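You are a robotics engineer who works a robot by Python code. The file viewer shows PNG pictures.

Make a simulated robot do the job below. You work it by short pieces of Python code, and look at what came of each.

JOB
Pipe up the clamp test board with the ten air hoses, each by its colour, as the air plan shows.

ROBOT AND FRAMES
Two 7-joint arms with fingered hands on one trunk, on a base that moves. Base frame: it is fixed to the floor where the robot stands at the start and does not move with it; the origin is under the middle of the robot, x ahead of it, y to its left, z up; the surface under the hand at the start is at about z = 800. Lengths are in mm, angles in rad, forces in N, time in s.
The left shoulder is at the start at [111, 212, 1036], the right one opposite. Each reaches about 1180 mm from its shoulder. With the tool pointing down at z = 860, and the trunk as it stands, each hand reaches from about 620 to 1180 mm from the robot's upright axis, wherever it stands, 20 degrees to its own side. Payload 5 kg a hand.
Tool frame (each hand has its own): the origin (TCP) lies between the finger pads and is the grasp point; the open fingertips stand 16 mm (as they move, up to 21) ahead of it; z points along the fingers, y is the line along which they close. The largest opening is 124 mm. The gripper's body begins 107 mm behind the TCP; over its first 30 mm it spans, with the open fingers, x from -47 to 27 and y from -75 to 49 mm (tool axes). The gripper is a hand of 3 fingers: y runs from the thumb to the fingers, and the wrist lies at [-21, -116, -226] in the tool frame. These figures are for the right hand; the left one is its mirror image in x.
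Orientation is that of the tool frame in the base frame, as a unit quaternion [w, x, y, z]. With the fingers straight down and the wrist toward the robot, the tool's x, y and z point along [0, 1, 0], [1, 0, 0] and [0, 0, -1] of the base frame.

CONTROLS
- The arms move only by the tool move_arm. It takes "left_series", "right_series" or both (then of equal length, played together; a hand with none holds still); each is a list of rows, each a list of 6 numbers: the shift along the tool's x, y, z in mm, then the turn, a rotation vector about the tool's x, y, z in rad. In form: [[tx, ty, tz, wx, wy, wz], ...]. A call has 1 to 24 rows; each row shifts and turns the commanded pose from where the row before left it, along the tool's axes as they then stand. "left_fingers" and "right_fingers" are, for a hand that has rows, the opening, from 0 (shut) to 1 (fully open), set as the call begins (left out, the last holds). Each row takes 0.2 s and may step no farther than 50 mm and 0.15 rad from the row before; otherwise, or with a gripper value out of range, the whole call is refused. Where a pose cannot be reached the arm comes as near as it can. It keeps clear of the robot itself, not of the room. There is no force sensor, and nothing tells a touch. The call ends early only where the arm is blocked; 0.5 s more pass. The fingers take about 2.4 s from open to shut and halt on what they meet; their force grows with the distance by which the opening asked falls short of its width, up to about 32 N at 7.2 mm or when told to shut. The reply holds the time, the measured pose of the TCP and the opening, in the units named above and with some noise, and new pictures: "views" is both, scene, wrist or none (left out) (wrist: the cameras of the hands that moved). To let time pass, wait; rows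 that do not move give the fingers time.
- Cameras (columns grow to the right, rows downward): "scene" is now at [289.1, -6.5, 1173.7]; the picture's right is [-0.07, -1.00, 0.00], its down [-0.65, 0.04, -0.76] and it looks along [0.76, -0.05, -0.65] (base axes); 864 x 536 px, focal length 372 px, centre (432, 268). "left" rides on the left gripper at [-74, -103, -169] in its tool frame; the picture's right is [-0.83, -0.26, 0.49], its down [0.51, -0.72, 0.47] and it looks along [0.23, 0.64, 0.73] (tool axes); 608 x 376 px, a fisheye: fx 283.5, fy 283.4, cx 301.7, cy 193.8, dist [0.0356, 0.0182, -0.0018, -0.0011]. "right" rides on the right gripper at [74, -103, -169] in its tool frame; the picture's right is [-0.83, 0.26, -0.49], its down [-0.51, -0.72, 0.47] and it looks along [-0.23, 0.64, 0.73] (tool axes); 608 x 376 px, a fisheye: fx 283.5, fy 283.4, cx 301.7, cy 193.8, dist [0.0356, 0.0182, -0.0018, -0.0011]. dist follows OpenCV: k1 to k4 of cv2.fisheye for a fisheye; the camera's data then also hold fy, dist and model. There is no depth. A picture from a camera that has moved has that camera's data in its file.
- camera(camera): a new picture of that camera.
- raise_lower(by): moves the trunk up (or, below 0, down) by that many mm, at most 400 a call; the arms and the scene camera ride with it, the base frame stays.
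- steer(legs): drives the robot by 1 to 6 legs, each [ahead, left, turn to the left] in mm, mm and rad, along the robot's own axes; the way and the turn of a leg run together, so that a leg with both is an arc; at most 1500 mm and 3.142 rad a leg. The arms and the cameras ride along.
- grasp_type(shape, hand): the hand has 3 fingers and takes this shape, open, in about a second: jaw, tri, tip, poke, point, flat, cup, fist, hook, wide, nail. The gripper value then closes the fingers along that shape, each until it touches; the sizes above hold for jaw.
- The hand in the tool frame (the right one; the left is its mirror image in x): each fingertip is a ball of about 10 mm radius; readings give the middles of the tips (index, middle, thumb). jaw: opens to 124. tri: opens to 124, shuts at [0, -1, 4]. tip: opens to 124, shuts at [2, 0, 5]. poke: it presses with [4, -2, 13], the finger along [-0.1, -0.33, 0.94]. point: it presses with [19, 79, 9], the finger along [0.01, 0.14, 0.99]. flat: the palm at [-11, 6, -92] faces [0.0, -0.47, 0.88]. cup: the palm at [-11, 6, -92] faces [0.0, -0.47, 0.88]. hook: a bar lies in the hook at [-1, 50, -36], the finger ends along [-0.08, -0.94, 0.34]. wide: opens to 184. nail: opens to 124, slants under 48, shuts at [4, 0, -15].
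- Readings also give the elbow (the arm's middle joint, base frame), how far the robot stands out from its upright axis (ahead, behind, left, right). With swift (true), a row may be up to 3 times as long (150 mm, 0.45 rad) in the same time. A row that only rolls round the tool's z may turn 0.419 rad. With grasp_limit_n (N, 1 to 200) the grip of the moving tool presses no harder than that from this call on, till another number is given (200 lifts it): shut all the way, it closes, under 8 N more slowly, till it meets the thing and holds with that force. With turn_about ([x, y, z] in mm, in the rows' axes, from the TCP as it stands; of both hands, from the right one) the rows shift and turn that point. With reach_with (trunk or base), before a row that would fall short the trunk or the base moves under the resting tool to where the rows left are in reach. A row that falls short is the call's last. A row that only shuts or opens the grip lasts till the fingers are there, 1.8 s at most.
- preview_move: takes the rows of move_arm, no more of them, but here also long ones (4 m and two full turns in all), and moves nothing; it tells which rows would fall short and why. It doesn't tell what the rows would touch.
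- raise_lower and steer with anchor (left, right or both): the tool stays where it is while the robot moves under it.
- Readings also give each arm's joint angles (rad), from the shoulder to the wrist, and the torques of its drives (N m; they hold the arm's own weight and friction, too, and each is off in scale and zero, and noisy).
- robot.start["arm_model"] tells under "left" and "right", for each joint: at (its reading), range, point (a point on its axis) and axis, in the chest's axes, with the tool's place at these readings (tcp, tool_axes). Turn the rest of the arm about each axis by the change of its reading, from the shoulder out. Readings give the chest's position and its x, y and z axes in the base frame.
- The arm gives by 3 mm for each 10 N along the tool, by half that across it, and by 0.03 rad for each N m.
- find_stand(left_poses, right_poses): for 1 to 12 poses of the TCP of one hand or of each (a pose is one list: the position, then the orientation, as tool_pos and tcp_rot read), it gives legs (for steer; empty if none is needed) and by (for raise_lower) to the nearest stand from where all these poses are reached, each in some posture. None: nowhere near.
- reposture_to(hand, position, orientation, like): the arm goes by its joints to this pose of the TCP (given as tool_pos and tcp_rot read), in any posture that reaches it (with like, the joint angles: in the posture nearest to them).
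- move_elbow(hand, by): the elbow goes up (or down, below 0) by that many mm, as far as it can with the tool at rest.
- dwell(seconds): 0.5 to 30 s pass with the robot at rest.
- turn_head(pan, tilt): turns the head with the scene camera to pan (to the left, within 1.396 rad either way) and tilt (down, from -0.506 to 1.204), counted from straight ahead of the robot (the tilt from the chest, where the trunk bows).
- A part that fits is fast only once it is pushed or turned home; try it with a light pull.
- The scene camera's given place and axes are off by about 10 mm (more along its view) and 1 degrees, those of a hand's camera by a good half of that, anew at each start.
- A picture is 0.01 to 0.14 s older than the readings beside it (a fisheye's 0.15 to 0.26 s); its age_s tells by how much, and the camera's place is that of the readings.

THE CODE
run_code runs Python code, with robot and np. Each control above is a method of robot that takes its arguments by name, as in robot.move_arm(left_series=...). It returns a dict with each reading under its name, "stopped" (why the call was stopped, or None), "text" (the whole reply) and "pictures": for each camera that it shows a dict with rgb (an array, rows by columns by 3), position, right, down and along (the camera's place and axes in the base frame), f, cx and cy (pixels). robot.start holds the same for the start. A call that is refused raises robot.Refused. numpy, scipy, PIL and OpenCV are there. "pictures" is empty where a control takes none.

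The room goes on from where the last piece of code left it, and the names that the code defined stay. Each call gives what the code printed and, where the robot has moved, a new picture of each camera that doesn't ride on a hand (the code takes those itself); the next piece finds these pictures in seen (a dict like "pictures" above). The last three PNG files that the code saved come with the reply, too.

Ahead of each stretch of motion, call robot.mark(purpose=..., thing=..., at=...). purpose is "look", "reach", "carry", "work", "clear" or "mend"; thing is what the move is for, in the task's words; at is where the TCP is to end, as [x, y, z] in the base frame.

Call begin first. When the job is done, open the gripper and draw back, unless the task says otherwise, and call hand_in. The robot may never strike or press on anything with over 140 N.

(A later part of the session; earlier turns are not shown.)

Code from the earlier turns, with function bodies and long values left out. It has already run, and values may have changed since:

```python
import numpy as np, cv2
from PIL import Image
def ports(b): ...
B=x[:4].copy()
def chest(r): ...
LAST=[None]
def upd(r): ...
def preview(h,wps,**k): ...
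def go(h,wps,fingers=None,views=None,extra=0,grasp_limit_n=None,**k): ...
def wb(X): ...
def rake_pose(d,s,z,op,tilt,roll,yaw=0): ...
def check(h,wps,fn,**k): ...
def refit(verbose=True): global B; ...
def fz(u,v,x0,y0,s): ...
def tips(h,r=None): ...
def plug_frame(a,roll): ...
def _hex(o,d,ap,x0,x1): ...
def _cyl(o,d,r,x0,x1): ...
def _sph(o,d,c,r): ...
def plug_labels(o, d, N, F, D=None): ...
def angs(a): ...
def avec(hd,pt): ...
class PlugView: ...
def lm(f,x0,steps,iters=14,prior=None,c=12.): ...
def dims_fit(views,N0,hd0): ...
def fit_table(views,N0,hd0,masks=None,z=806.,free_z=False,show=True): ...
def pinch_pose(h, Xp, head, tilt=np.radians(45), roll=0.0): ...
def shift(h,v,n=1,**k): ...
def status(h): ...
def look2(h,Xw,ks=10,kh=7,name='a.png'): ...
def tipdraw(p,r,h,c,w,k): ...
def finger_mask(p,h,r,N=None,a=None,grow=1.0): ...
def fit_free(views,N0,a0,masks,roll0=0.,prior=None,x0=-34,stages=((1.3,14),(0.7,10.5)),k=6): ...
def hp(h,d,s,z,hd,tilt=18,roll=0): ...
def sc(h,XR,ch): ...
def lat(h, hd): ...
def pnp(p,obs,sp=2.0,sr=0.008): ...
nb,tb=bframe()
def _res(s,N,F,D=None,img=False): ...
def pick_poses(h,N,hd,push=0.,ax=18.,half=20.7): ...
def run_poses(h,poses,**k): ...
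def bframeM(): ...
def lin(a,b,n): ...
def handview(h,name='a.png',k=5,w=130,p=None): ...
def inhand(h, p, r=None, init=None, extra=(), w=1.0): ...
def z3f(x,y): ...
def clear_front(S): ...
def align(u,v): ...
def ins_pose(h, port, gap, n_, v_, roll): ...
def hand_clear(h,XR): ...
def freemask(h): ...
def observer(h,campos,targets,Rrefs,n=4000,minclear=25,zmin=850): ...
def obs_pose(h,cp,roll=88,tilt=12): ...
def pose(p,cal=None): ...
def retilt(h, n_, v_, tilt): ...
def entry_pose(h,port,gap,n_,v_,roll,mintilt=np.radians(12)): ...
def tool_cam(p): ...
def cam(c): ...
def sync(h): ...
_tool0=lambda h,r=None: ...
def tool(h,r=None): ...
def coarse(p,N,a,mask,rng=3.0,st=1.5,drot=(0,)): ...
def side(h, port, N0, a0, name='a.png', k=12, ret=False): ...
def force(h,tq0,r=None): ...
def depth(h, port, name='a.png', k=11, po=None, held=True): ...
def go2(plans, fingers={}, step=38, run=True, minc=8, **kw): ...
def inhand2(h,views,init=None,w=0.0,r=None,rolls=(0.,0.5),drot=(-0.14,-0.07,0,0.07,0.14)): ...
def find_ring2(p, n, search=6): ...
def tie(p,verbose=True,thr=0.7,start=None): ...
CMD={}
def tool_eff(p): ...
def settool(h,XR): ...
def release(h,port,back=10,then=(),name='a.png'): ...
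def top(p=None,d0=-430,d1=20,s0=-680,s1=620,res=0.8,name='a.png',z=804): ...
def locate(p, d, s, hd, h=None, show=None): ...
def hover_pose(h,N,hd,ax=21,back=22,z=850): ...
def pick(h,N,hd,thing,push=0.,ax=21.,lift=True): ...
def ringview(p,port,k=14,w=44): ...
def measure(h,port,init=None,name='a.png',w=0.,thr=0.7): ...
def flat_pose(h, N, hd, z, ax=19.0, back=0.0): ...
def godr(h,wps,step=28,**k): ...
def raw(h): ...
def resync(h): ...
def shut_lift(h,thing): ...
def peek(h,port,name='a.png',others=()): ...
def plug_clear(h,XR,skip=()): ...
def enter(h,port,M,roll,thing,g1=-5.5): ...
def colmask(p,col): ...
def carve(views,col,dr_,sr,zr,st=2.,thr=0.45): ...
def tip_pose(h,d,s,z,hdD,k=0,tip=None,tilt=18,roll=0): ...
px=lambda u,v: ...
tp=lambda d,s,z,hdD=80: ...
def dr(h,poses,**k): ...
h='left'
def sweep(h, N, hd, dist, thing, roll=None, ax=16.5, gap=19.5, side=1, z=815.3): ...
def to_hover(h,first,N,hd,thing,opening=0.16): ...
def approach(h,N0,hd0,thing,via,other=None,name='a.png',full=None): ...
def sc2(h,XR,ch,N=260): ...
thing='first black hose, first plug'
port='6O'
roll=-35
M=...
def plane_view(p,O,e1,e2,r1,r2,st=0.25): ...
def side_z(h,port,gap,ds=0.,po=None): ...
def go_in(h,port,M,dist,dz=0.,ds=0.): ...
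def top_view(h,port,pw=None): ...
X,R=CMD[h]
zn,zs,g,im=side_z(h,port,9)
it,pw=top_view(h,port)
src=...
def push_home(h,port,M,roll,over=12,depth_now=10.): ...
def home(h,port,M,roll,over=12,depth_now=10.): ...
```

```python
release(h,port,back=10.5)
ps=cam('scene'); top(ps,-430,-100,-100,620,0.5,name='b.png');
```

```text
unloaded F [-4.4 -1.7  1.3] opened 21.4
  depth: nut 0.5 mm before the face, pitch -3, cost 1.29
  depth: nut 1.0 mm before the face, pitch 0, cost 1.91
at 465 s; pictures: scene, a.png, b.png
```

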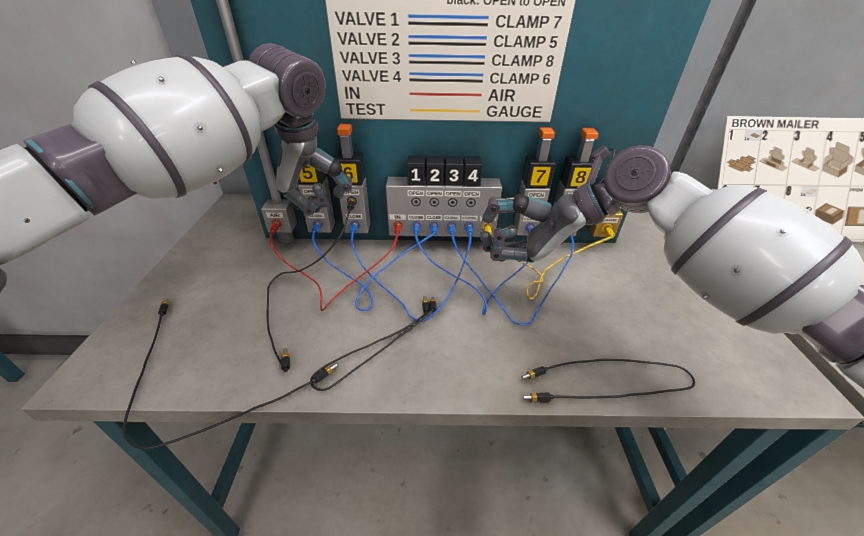

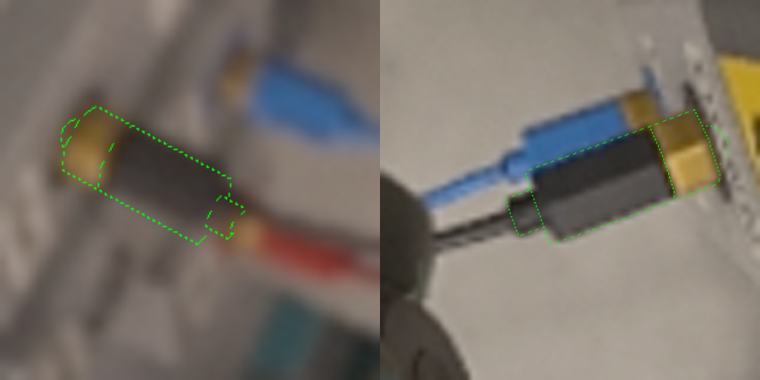

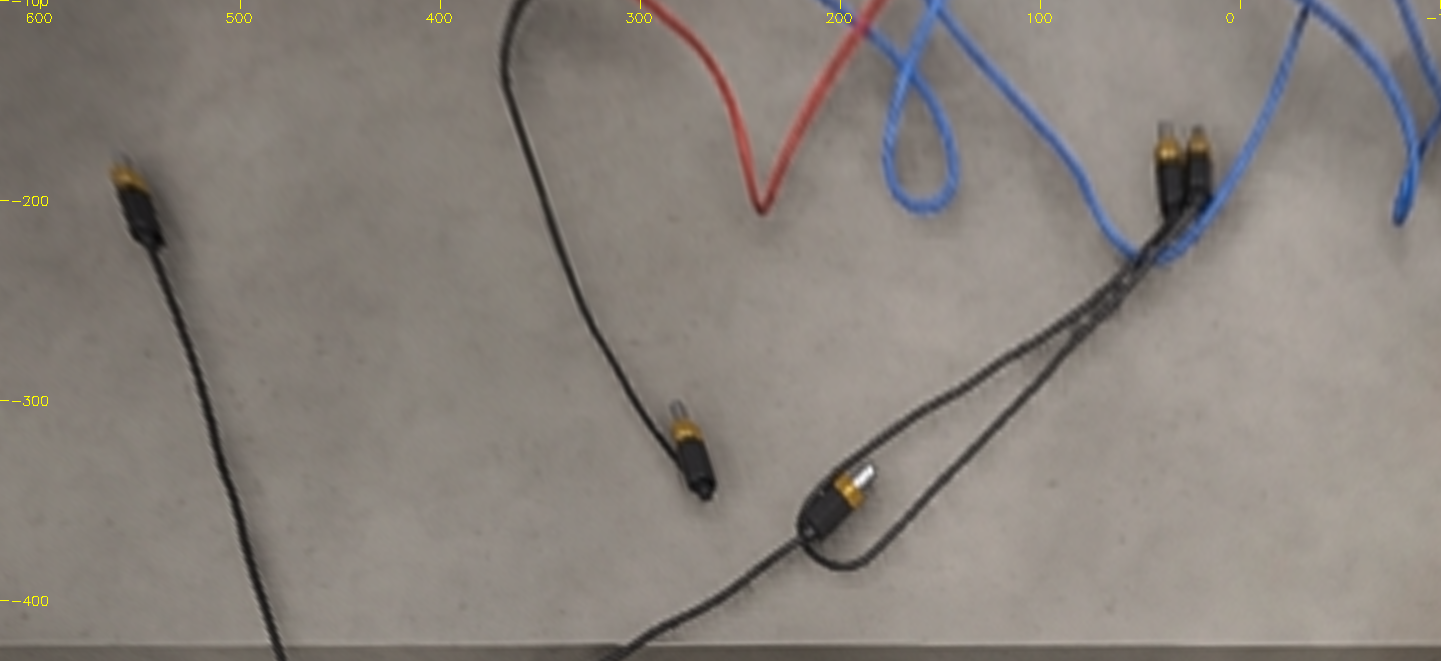

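```python
thing='first black hose, second plug'
ch=chest(LAST[0])
for a_ in ((-275,314,812,0,18,0),(-275,314,812,-15,18,0),(-322,385,812,-20,18,0),(-322,385,812,-40,18,0)): print(a_,sc2(h,hp(h,*a_),ch))
CMD[h]=LAST[0]['left_raw']; settool(h,CMD[h])
T=hp(h,-280,314,850,-5,18,0)
robot.mark(purpose="reach", thing="first black hose, next to its folded plug", at=hp(h,-275,314,812,-5,18,0)[0].tolist())
r=go2({'left':[hp(h,-190,285,955,-3,17,-18),T],'right':[obs_pose('right',(-125,-470,1085))]})
if r:
    p=cam(h); tie(p); CMD[h]=tool_eff(p); settool(h,CMD[h])
    top(p,-380,-150,200,450,0.3,name='a.png',z=802)
```

```text
(-275, 314, 812, 0, 18, 0) 0.06
(-275, 314, 812, -15, 18, 0) 0.23
(-322, 385, 812, -20, 18, 0) 0.36
(-322, 385, 812, -40, 18, 0) 0.34
left rows 10 clear board/parts/bench [67. 61. 39.]
right rows 10 clear board/parts/bench [146. 108. 110.]
between arms 275
left err [-1.2  0.2  1.4] q [ 1.88  0.85 -1.6   1.98  0.83 -1.97  2.79] open 21.3
right err [0.4 0.7 1.8] q [ 1.5   1.   -0.79  1.38  2.01 -1.35  1.97] open 20.6
left no rings
at 467 s; pictures: scene, a.png
```

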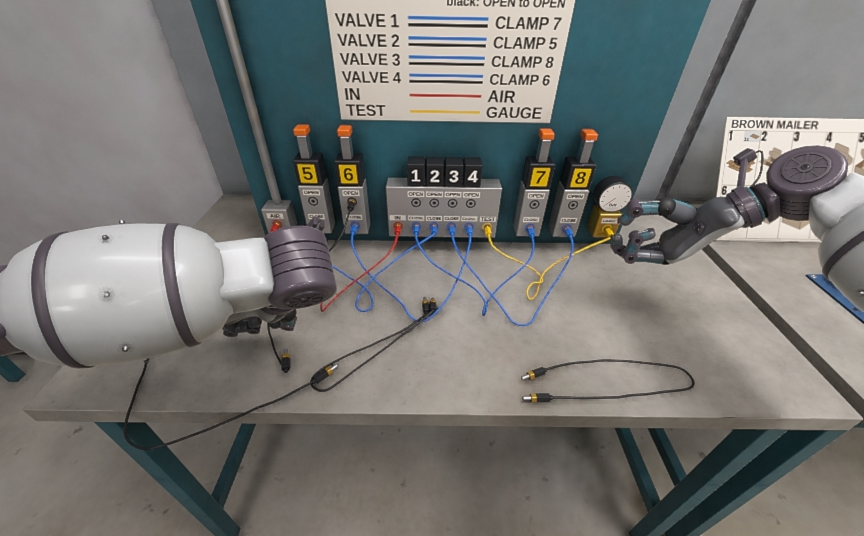

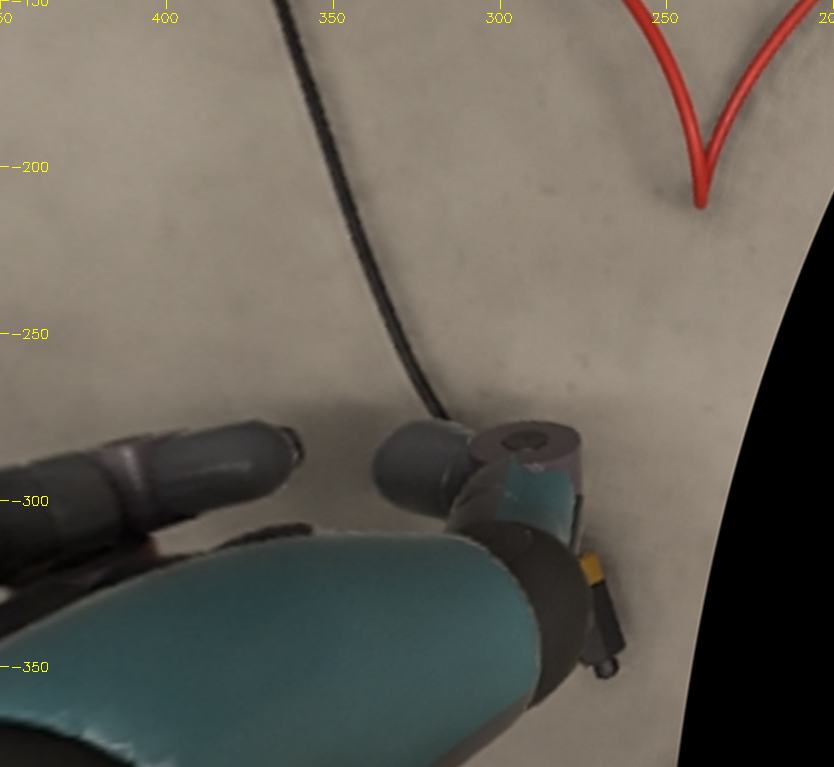

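```python
ps=cam('scene')
top(ps,-450,20,-450,650,0.8,'a.png')
from PIL import Image
Image.fromarray(ps['rgb']).resize((1728,1072),Image.LANCZOS).save('b.png')
pw=cam('left')
Image.fromarray(pw['rgb']).resize((1216,752),Image.LANCZOS).save('c.png')
print(h, wb(CMD[h][0]))
```

```text
left [-280.67  316.57  835.75]
at 467 s; pictures: a.png, b.png, c.png
```

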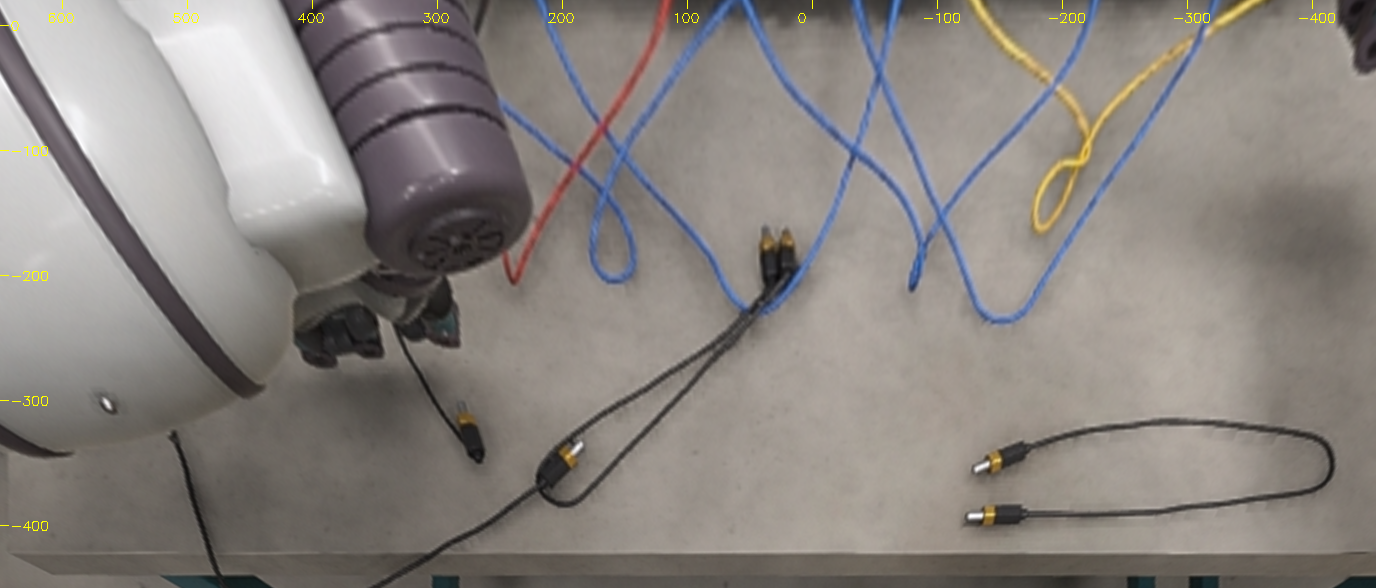

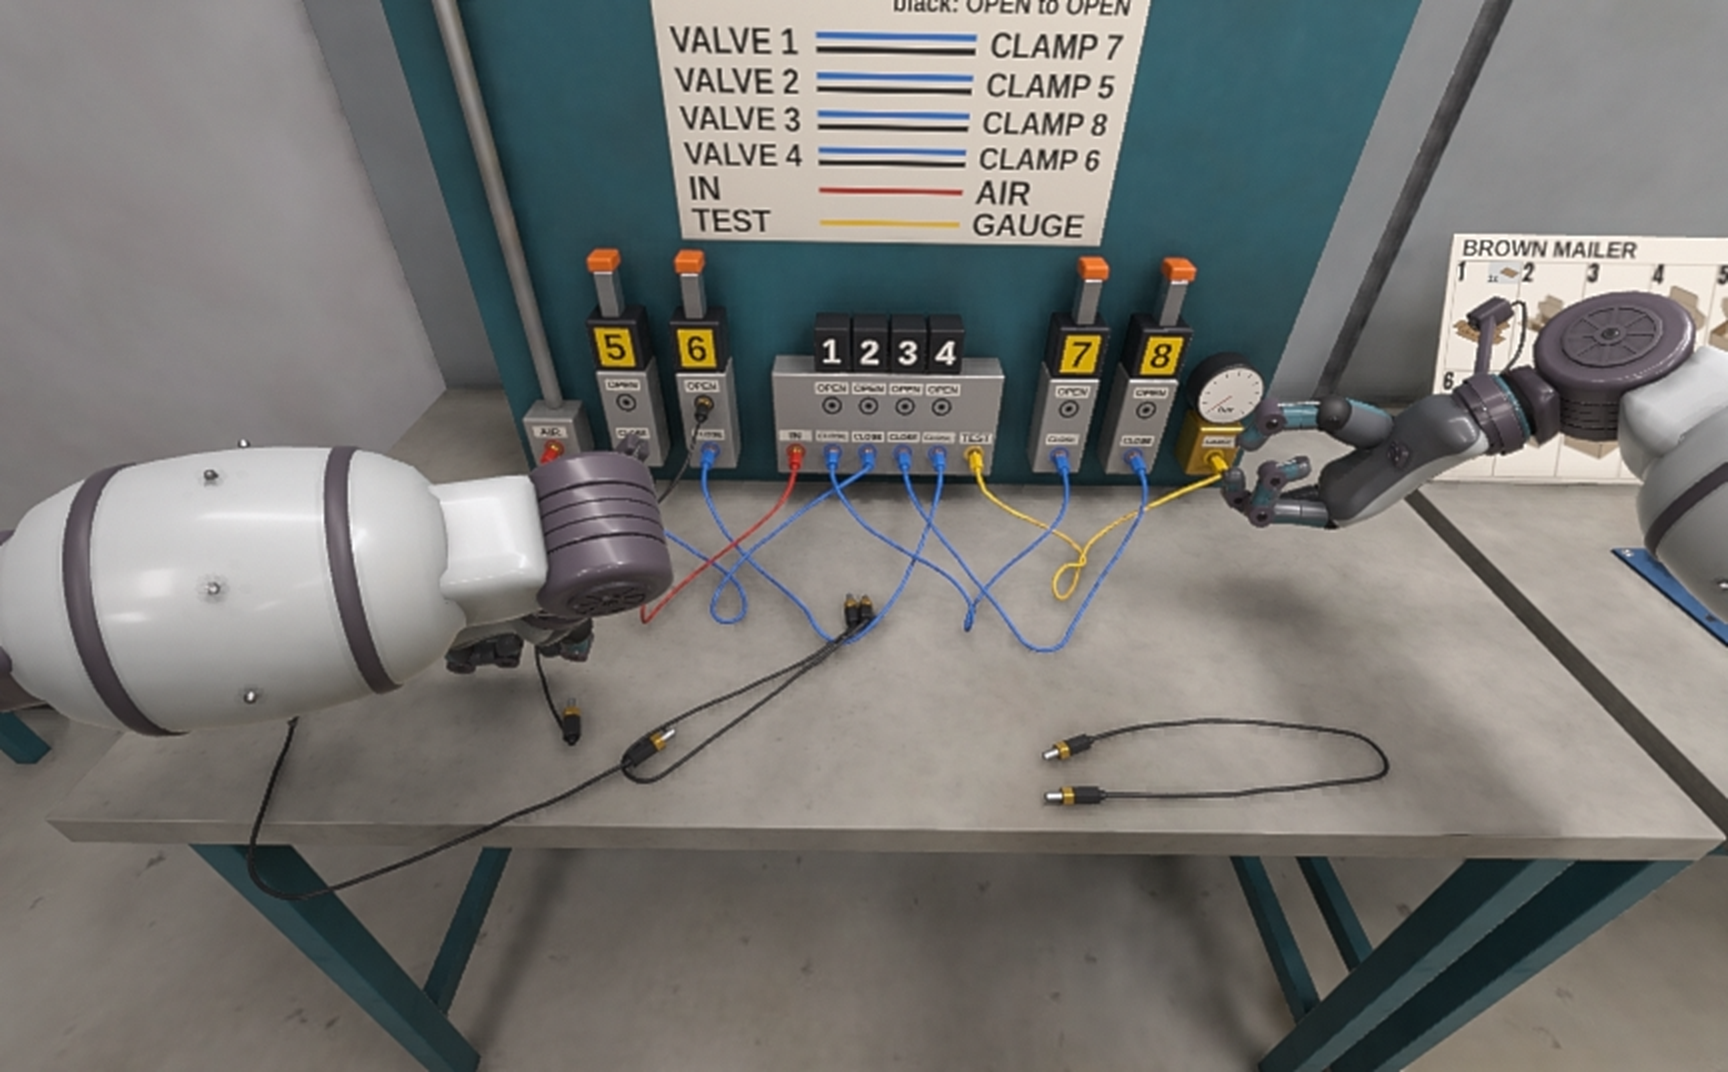

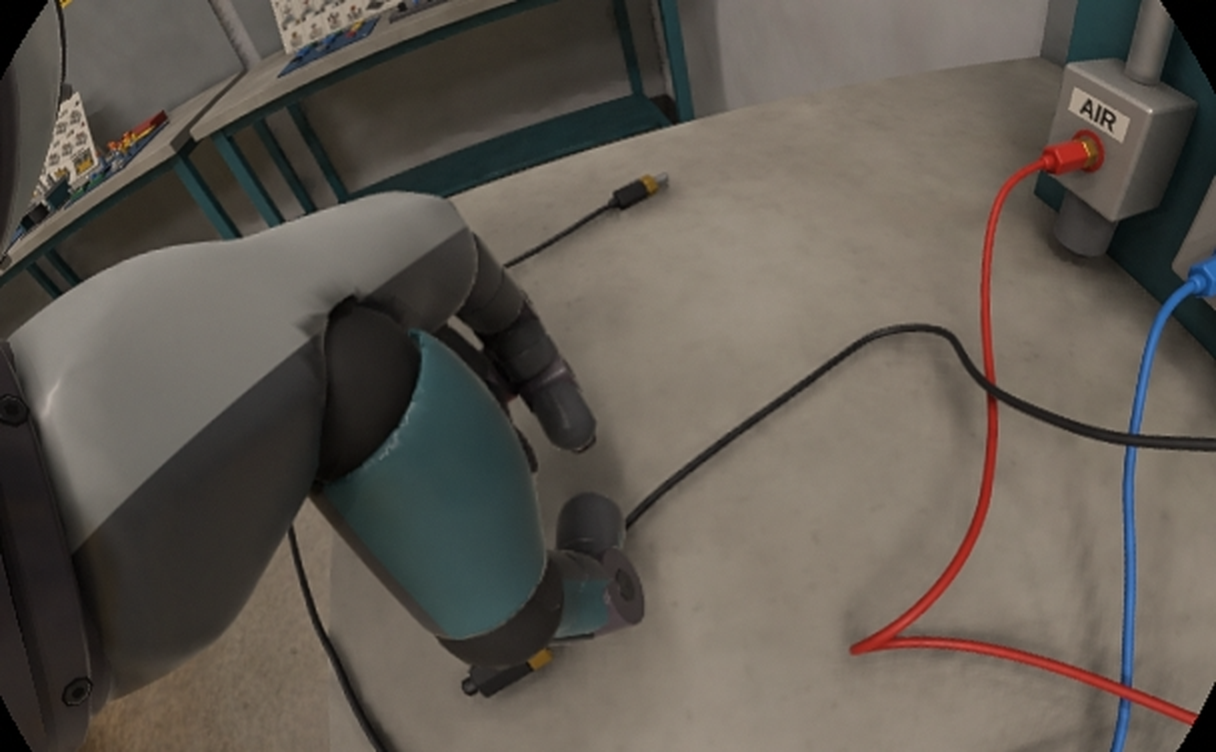

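```python
h='left'
thing='first black hose, second plug'
wps=[hp(h,-274,317,826,-8,18,0),hp(h,-274,317,812.5,-8,18,0),hp(h,-285,345,812.5,-15,18,0),hp(h,-322,388,812.5,-30,18,0),hp(h,-322,386,850,-35,18,0)]
ch=chest(LAST[0])
for w in wps: print(np.round(wb(w[0])), sc2(h,w,ch))
print(preview(h,wps))
top(pw,-400,-150,200,450,0.3,'a.png',z=802)
```

```text
[-273.  319.  810.] 0.16
[-273.  319.  797.] 0.15
[-284.  347.  797.] 0.28
[-321.  390.  797.] 0.36
[-320.  388.  834.] 0.32
every row is in reach
left fingertips at the last pose, as now bent (base frame): [[514.0, 272.0, 849.0], [477.0, 257.0, 883.0], [497.0, 234.0, 850.0]]
at 467 s; pictures: scene, a.png
```

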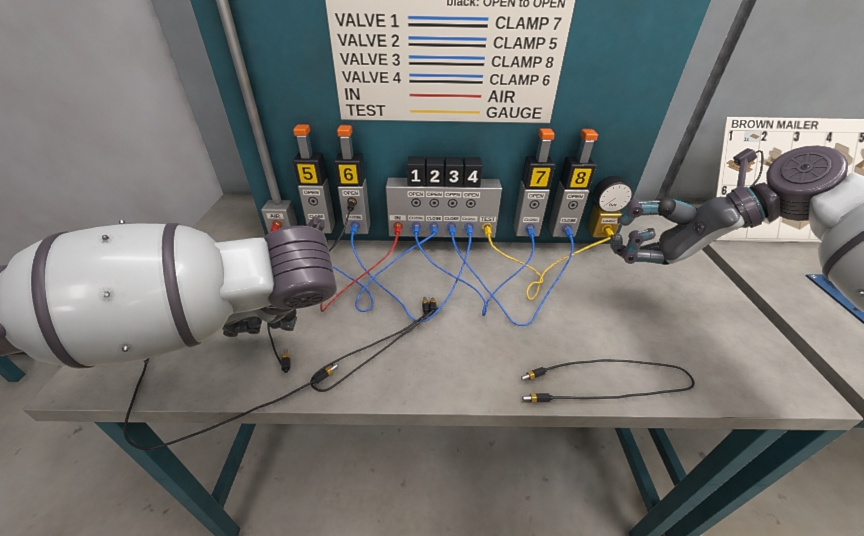

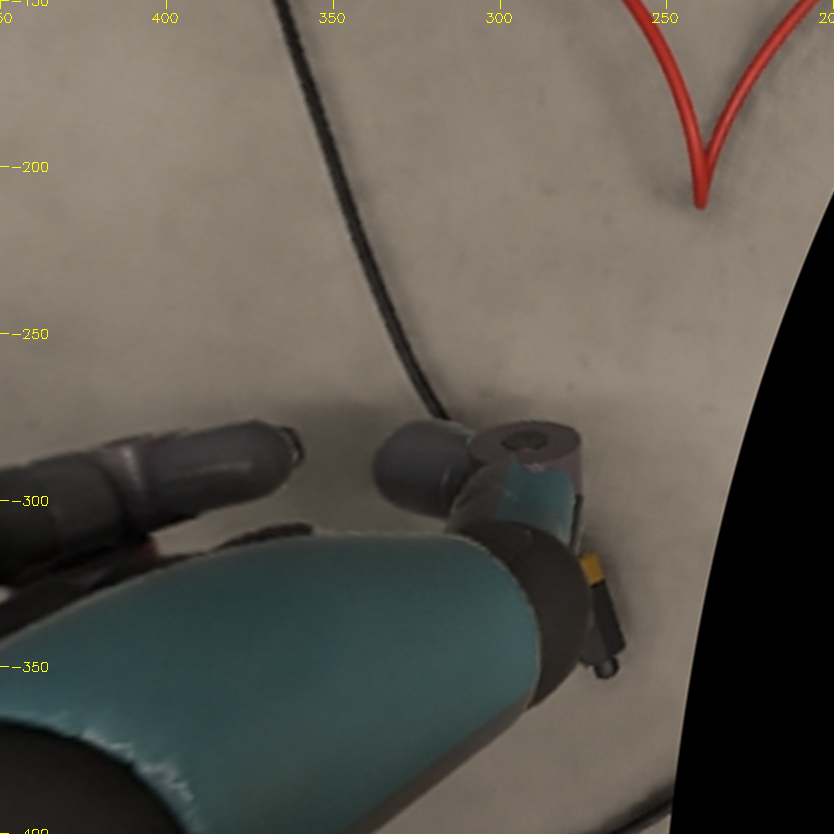

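```python
robot.mark(purpose='work',thing=thing,at=[float(x) for x in wps[-1][0]])
r=go(h,wps[:2],step=16)
print(wb(tool(h,r)[0]), [np.round(wb(t),1) for t in tips(h,r)])
r=go(h,wps[2:4],step=22)
print(wb(tool(h,r)[0]))
ps=cam('scene'); pw=cam('left')
top(ps,-450,20,100,650,0.6,'a.png')
Image.fromarray(pw['rgb']).resize((1216,752),Image.LANCZOS).save('c.png')
```

```text
left at [564.66 194.02 794.75] err [ 0.1 -0.2 -2.1] rot err 0.003 open 21.3 q [ 1.86  0.85 -1.64  1.95  0.77 -1.89  2.76] elbow [221.6, 396.9, 1087.8]
[-273.34  319.11  794.75] [array([-273.5,  339.7,  810.3]), array([-304. ,  312.8,  844.8]), array([-277.4,  298.8,  811.3])]
left at [505.47 254.14 796.45] err [-1.2 -2.2 -0.4] rot err 0.007 open 21.0 q [ 1.89  1.15 -1.73  2.16  0.59 -1.56  2.42] elbow [96.3, 467.4, 1121.7]
[-322.1   387.96  796.45]
at 470 s; pictures: scene, a.png, c.png
```

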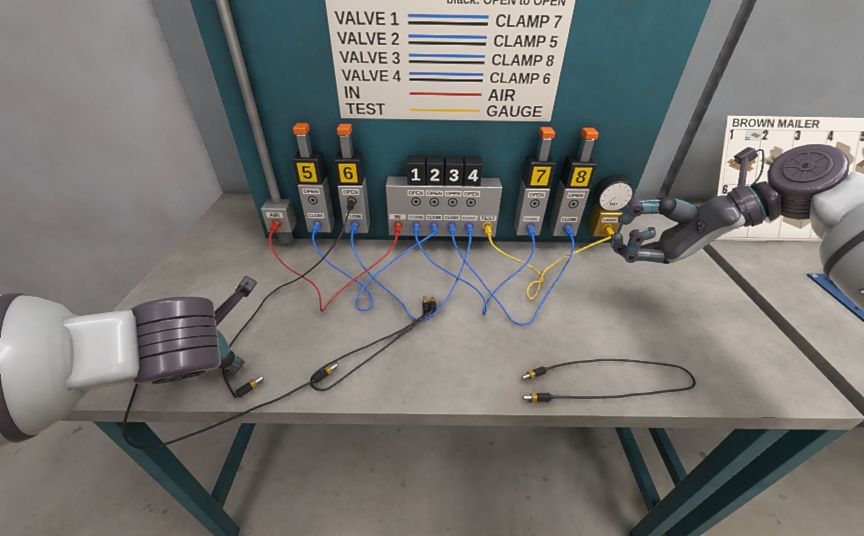

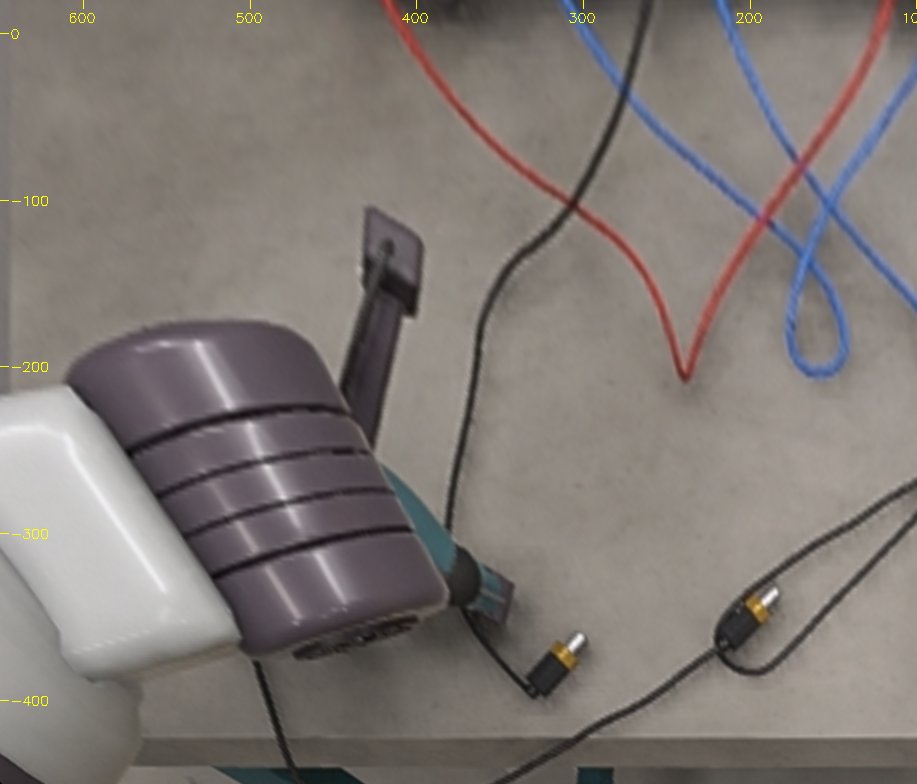

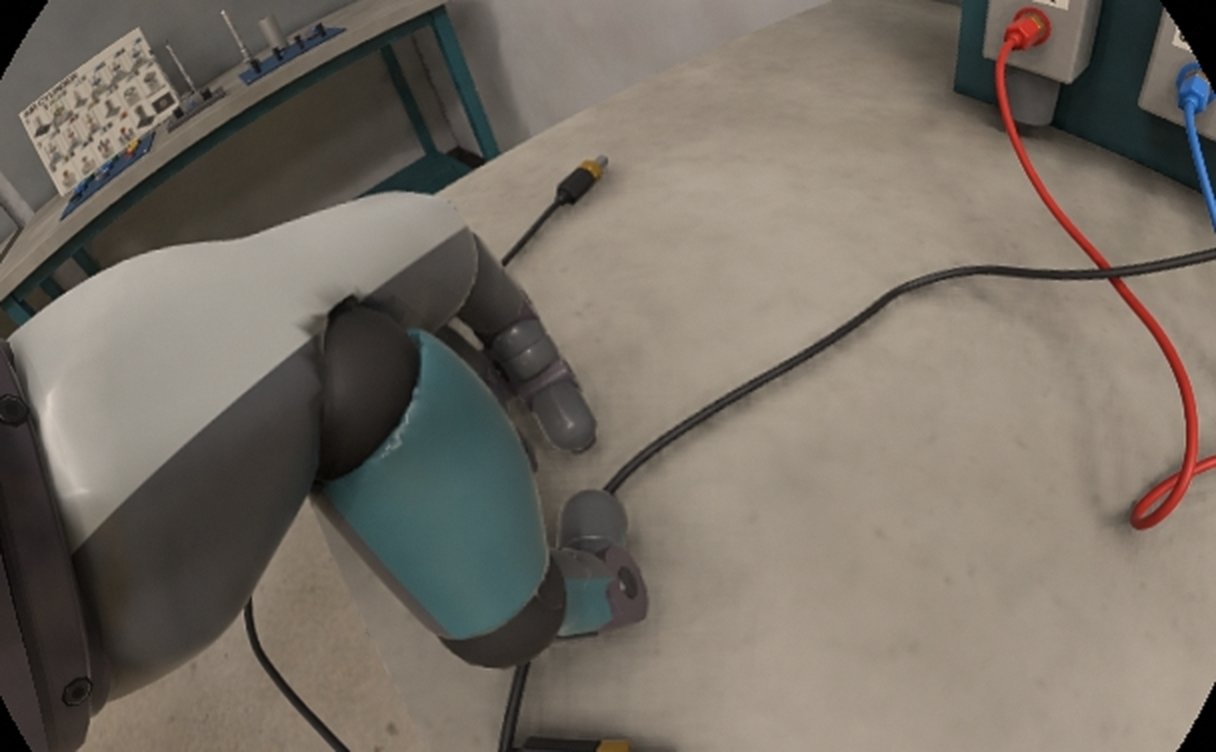

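```python
wps=[hp(h,-314,432,812.5,-38,18,0),hp(h,-312,428,855,-50,18,0)]
print(preview(h,wps))
robot.mark(purpose='work',thing=thing,at=[float(x) for x in wps[0][0]])
r=go(h,wps,step=22)
ps=cam('scene'); pw=cam('left')
top(ps,-450,20,100,650,0.6,'a.png')
Image.fromarray(pw['rgb']).resize((1216,752),Image.LANCZOS).save('c.png')
```

```text
every row is in reach
left fingertips at the last pose, as now bent (base frame): [[523.0, 314.0, 856.0], [484.0, 309.0, 891.0], [498.0, 281.0, 857.0]]
left at [512.7  297.72 840.71] err [1.9 0.8 1.4] rot err 0.003 open 21.0 q [ 1.96  1.34 -1.72  2.15  0.62 -1.22  2.  ] elbow [18.5, 487.0, 1155.3]
at 472 s; pictures: scene, a.png, c.png
```

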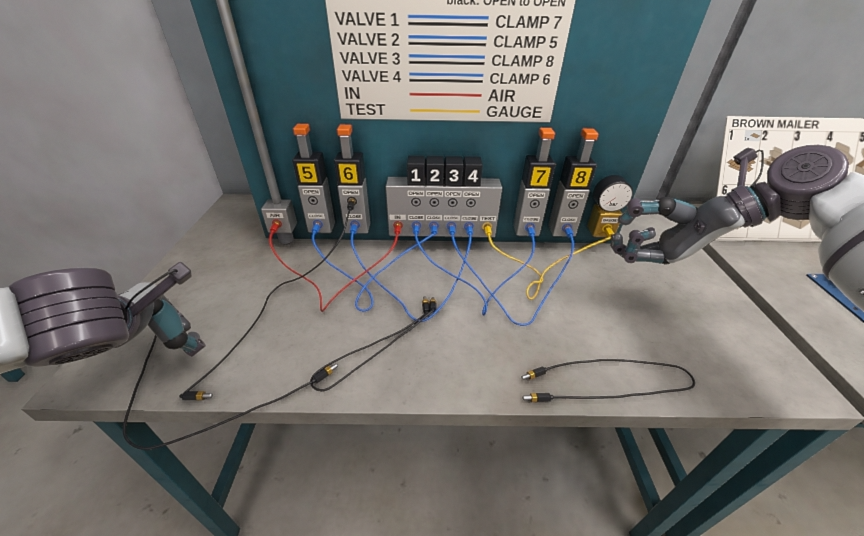

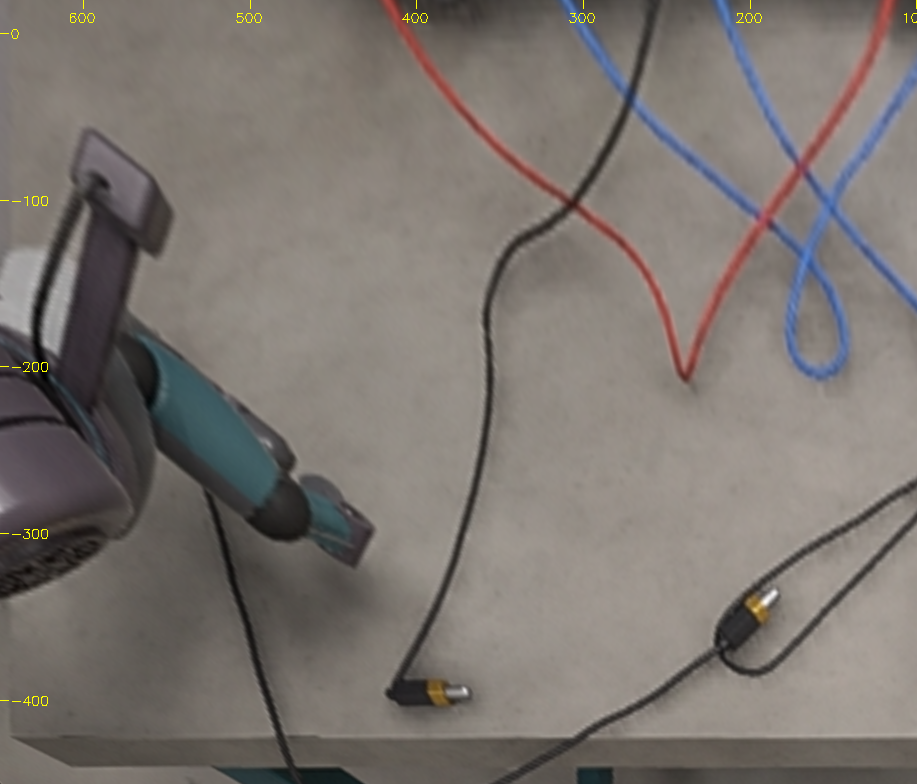

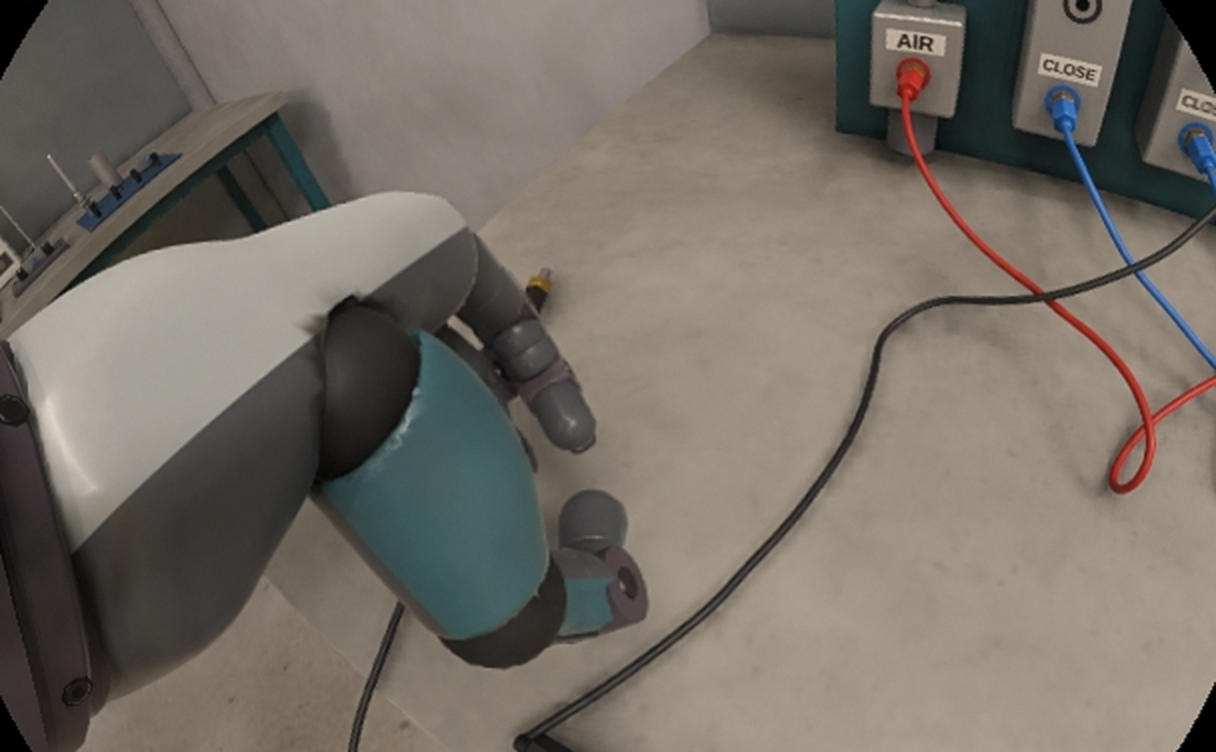

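```python
N0,hd0=locate(ps,-395,381,-91)
print(wb(N0),hd0, np.degrees(np.arctan2(nb[1],nb[0])))
import dis
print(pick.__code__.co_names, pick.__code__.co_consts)
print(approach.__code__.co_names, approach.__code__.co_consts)
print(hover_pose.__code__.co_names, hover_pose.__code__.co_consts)
ch=chest(LAST[0])
for hdD in (-91,-105,-112,-120):
    print(hdD, sc2(h,hp(h,-395,398,812,hdD,18,0),ch), sc2(h,hp(h,-392,420,850,hdD,18,0),ch))
```

```text
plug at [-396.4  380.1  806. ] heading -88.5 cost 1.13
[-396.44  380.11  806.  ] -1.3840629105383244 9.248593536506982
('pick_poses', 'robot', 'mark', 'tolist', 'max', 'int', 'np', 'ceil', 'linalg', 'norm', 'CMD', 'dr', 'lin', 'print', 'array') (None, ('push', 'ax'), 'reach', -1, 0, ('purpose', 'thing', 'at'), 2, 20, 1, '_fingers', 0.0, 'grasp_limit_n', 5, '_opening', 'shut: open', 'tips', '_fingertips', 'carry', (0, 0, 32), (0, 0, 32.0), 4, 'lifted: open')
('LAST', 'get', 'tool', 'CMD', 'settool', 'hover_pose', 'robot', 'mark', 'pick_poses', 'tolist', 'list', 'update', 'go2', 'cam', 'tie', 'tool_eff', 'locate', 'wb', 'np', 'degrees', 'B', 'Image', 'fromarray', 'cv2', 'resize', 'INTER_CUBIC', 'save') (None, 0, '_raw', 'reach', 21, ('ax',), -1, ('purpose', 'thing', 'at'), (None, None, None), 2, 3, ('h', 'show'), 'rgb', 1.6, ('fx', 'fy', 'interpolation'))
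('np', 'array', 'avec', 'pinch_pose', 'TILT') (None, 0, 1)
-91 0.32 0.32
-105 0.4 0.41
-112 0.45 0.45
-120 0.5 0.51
at 472 s; pictures: none, as the robot has not moved
```

```python
def show(fn):
    out=[]
    for i in dis.get_instructions(fn):
        if i.opname.startswith(('LOAD_','STORE_')) and i.argrepr: out.append((('='if i.opname.startswith('STORE') else '')+i.argrepr.replace('NULL + ','').replace('NULL|self + ','').replace(' + NULL|self','').replace(' + NULL','')))
        elif i.opname.startswith('CALL'): out.append('()')
        elif i.opname.startswith(('BINARY','COMPARE')): out.append(i.argrepr or '[]')
        elif i.opname.startswith('POP_JUMP'): out.append('?')
        elif i.opname.startswith('RETURN'): out.append('RET')
    print(fn.__name__,':',' '.join(out),'\n')
for f_ in (approach,pick,pick_poses,locate,go2,measure,enter,home,release,go_in,side_z,top_view): show(f_)
```

```text
approach : LAST 0 [] get h '_raw' + tool h () () CMD h settool h CMD h [] () hover_pose h, N0 hd0 () =Hv robot mark 'reach' thing pick_poses h, N0 hd0 21 ('ax',) () -1 [] 0 [] tolist () ('purpose', 'thing', 'at') () h list via () Hv + =pl_, pl_ update other ? () go2 pl_ () =r r ? RET cam h () =p tie p () tool_eff p () CMD h settool h CMD h [] () locate p wb N0 () None 2 [] np degrees hd0 B 3 [] - () () h, name ('h', 'show') () =N, hd full ? Image fromarray cv2 resize p 'rgb' [] None 1.6 1.6 cv2 INTER_CUBIC ('fx', 'fy', 'interpolation') () () save full () N, hd p RET 

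pick : pick_poses h, N hd, push ax ('push', 'ax') () =P robot mark 'reach' thing, P -1 [] 0 [] tolist () ('purpose', 'thing', 'at') () max 2 int np ceil np linalg norm P 0 [] 0 [] CMD h [] 0 [] - () 20 / () () () =k dr h lin CMD h [] P 0 [] k () P 1 None [] + () =r dr h CMD h [] h '_fingers' + 0.0 'grasp_limit_n' 5 () =r, r h '_opening' + [] =o print 'shut: open' o 'tips' r, h '_fingertips' + [] 0 [] r, h '_fingertips' + [] 2 [] () lift ? CMD h [] =X, R robot mark 'carry' thing, X (0, 0, 32) + tolist () ('purpose', 'thing', 'at') () dr h lin X, R X np array (0, 0, 32.0) () + R 4 () () =r print 'lifted: open' r, h '_opening' + [] () r RET 

pick_poses : avec hd 0 () =a lat h, hd () =l np array N 0 [] N 1 [] 0 () ax, a * - =G np array (0, 0, 1.0) () =Z push 0 bool(>) ? 18.5 half - =o G, l o * + Z 826 * + G, l o * + Z 816.2 * + G, l o, push - * + Z 814.5 * + G, l o, push - 1 - * + Z 810.3 * + =pts G, Z 826 * + G, Z 816 * + G, Z 810.3 * + =pts pts p =p pinch_pose h, p hd TILT () =p RET =p 

locate : bw d, s 806 () =N avec B 3 [] np radians hd () + 0 () =a, h ? finger_mask p, h LAST 0 [] () None =m coarse p, N a, m 6 2 (-0.12, 0, 0.12) ('rng', 'st', 'drot') () =N2, a2 pose p () 0 [] =o o <code object <lambda> at 0x7f0ba37fdce0, file "code100", line 6> =f, f N2 () =N3, N3 f N2 25 a2 * - () - =a3 fit_table p N3 np arctan2 a3 1 [] a3 0 [] () m ('masks',) () =N, hd =C, ims print 'plug at' wb N () round 1 () 'heading %.1f cost %.2f' np degrees hd B 3 [] - () C % () show ? Image fromarray ims 0 [] () save show () N, hd RET 

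go2 : plans h =h, h tool h () =h =st max plans st step <code object <genexpr> at 0x7f0ba38406f0, file "<string>", line 4> plans () () =n n 24 bool(>) ? max plans st <code object <genexpr> at 0x7f0ba383d6c0, file "<string>", line 6> plans () () =n2 max 24 n2 () =n plans h =h, h path st h [] plans h [] step n ('step', 'n') () =ps =h True =ok chest LAST 0 [] () =ch =Sp ('left', 'right') =h np array LAST 0 [] h '_joint angles' + [] () =q =cl Sp, h range n () =i h plans ? ik h ps, h [] i [] q ch () () =q =e =er =pts arm_spheres h, q ch () =S Sp, h [] append S () cl append clear_front S () () h plans ? np array cl () =cl print h 'rows' n 'clear board/parts/bench' cl min 0 () round () () ok, cl None None None 2 [] min () minc > &= =ok min <code object <genexpr> at 0x7f0ba4c67ab0, file "<string>", line 15> zip Sp 'left' [] Sp 'right' [] () () () =dd print 'between arms' round dd () () ok dd 15 > &= =ok plans h =h, h rows_of st h [] ps, h [] () =rows =h n 24 bool(<=) ? robot preview_move () plans h =h, h '_series' + rows h [] =h () 'text' [] =t robot preview_move () plans h =h, h '_series' + rows_of st h [] path st h [] plans h [] step 24 ('step', 'n') () () =h () 'text' [] =t t startswith 'every' () ? print t split '\nleft finger' () 0 [] split '\nright finger' () 0 [] () False =ok ok ? run ? print 'NOT RUN' () RET n 24 bool(<=) ? 0 n 0 n 2 // n 2 // n =a =b plans h =h, h '_series' + rows h [] a b [] =k =h k update fingers items () h v =h =v h '_fingers' + float v () =v =h () k update kw () upd robot move_arm () k () () =r r 'stopped' [] ? print 'STOPPED' r 'stopped' [] () RET plans =h tool h () =X =R print h 'err' bframeM () X plans h [] -1 [] 0 [] - @ round 1 () 'q' np array r h '_joint angles' + [] () round 2 () 'open' r h '_opening' + [] () r RET =h =h =h =h =h =h =v =h 

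measure : h 'right' bool(==) ? 'left' 'right' =o cam h () =pw cam o () =po tie po False ('verbose',) () =oo tie pw False thr ('verbose', 'thr') () =ow tool_eff pw () CMD h settool h CMD h [] () inhand2 h, pw po init, w ('init', 'w') () =n, v =ims tool h () =X, R bframeM () X, R n 14 v * + @ + ports B () port [] - @ =e print '  rings' ow t =t t 1 [] =t len oo () 'tip from' port e round 1 () () name ? Image fromarray np hstack ims cv2 resize ringview pw, port () (330, 330) () + () () save name () dict n, v e ims, pw po len ow () list LAST 0 [] h '_joint torques' + [] () ('n', 'v', 'e', 'ims', 'views', 'nr', 'tq') () RET =t 

enter : thing, M 'thing' 12 5 g1 g =g entry_pose h, port g, M 'n' [] M 'v' [] roll () =E =g robot mark 'carry' thing ' into ' + port + E 2 [] 0 [] tolist () ('purpose', 'thing', 'at') () E 0 [] =pre int np ceil Rot from_matrix CMD h [] 1 [] T E 0 [] 1 [] @ () magnitude () 0.09 / () () =k k 1 bool(>) ? lin CMD h [] E 0 [] k () =pre dr h, pre E 1 [] + lin E 1 [] E 2 [] 3 () + () force h, M 'tq' [] () =F print 'entered: F' F round 1 () () depth h, port None () =d, i2 peek h, port i2 ('others',) () F, d RET =g 

home : push_home h, port M, roll over, depth_now () =F depth h, port None () =d, i2 peek h, port i2 ('others',) () F, d RET 

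release : CMD h [] =X, R dr h lin X, R X, back nb * - R 2 () () =r force h M 'tq' [] () =F CMD h [] =X, R R None None 2 [] =u robot mark 'clear' M get 'thing' 'air hose plug' () ' in ' + port + X 40 u * + 28 nb * - tolist () ('purpose', 'thing', 'at') () dr h, X R h '_fingers' + 0.16 () =r, r h '_opening' + [] =o dr h, X 12 u * + 2 nb * - R X 28 u * + 13 nb * - R X 40 u * + 28 nb * - R () =r FILLED add port () print 'unloaded F' F round 1 () 'opened' o () depth h, port None False ('held',) () =d1, i1 cam h () =pw tie pw False ('verbose',) () depth h, port None pw ('po',) () =d2, i2 name ? Image fromarray np hstack i1 None None 484 None [] i2 None None 484 None [] () () resize (760, 380) () save name () RET RET 

go_in : CMD h [] =X, R X, dz Z * + ds tb * + =X0, X0 dist nb * + R =T robot mark 'work' M 'thing' [] ' into ' + port + T 0 [] tolist () ('purpose', 'thing', 'at') () dr h lin X0, R T 4 () () force h, M 'tq' [] () =F print 'entered: F' F round 1 () () depth h, port None () =d, i2 peek h, port i2 ('others',) () F, d RET 

side_z : h 'right' bool(==) ? 'left' 'right' =o po ? cam o () =po len tie po False ('verbose',) () () =nr np array (0, 0, 1.0) () =Zu plane_view po ports B () port [] ds tb * + nb Zu (-52, 12) (-18, 18) () =I, dd =zz I (Ellipsis, 0) [] 0.6 I (Ellipsis, 1) [] * + 1.6 I (Ellipsis, 2) [] * - I mean 2 () 25 + / =br None =best cv2 blur br astype np float32 () (28, 52) () =Sm dd, gap 18 - 5 - > dd, gap 18 - 5 + < & =k np abs zz () 7 < =kz np unravel_index np argmax Sm np ix_ kz, k () [] () kz sum () k sum () () =j =i zz, kz [] j [] =zn dd, k [] i [] =dn dd dn 7 + > dd dn 14 + < & =k, I None None k [] min 2 () mean 1 () =pr pr cv2 blur pr None None None [] (1, 48) () None None 0 [] - =pr np abs zz zn - () 4.5 < =kz, zz kz [] np argmax pr kz [] () [] =zs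 np clip I 0 255 () astype np uint8 () None None -1 [] =im cv2 resize im 255.0 / 0.8 ** 255 * astype np uint8 () None 2.5 2.5 ('fx', 'fy') () copy () =im <code object <lambda> at 0x7f0ba37ff770, file "<string>", line 14> =P (-7, 7) =z cv2 line im P dn 4 - z () P dn 4 + z () (0, 255, 0) 1 () (-3.5, 3.5) =z cv2 line im P dn 4 + z () P 0 z () (0, 255, 0) 1 () cv2 line im P 0 -11 () P 0 11 () (0, 255, 0) 1 () cv2 circle im P dn zn () 3 (255, 0, 0) -1 () cv2 circle im P dn 10.5 + zs () 3 (255, 0, 0) -1 () print '  side view: nut z %.1f, stem z %.1f, gap %.1f' zn zs dn 18 - % 'cal' po ? 'tied' 'NOT TIED' () zn zs dn 18 - im RET 

top_view : pw ? cam h () =pw plane_view pw ports B () port [] nb tb (-52, 12) (-18, 18) () =I, dd =ss np clip I 0 255 () astype np uint8 () None None -1 [] =im cv2 resize im 255.0 / 0.8 ** 255 * astype np uint8 () None 2.5 2.5 ('fx', 'fy') () copy () =im range -15 16 5 () =s int 18 s - 10 * () =y (0, 560, 625) =x cv2 line im, x y x 14 + y (0, 255, 0) 1 () im, pw RET
at 472 s; pictures: none, as the robot has not moved
```

```python
def skew(N,hd,dDeg,ax=17.0):
    P=N-ax*avec(hd,0); h2=hd+np.radians(dDeg)
    return P+21*avec(h2,0), h2
N2,hd2=skew(N0,hd0,-22)
Hv=hover_pose(h,N2,hd2)
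robot.mark(purpose='reach',thing=thing,at=pick_poses(h,N2,hd2,ax=21)[-1][0].tolist())
r=go2({h:[Hv]},step=30)
p=cam(h); tie(p); CMD[h]=tool_eff(p); settool(h,CMD[h])
N,hd=locate(p,*wb(N0)[:2],np.degrees(hd0-B[3]),h=h,show='a.png')
Image.fromarray(cv2.resize(p['rgb'],None,fx=1.6,fy=1.6,interpolation=cv2.INTER_CUBIC)).save('b.png')
top(p,-440,-300,330,470,0.2,'c.png',z=805)
```

```text
left rows 10 clear board/parts/bench [316. 275.  39.]
between arms 653
left err [-0.3 -0.6 -0. ] q [ 1.92  1.55 -1.7   2.07  1.48 -0.56  0.37] open 21.0
left no rings
plug at [-399.1  380.1  806. ] heading -89.7 cost 0.65
at 474 s; pictures: scene, a.png, b.png, c.png
```

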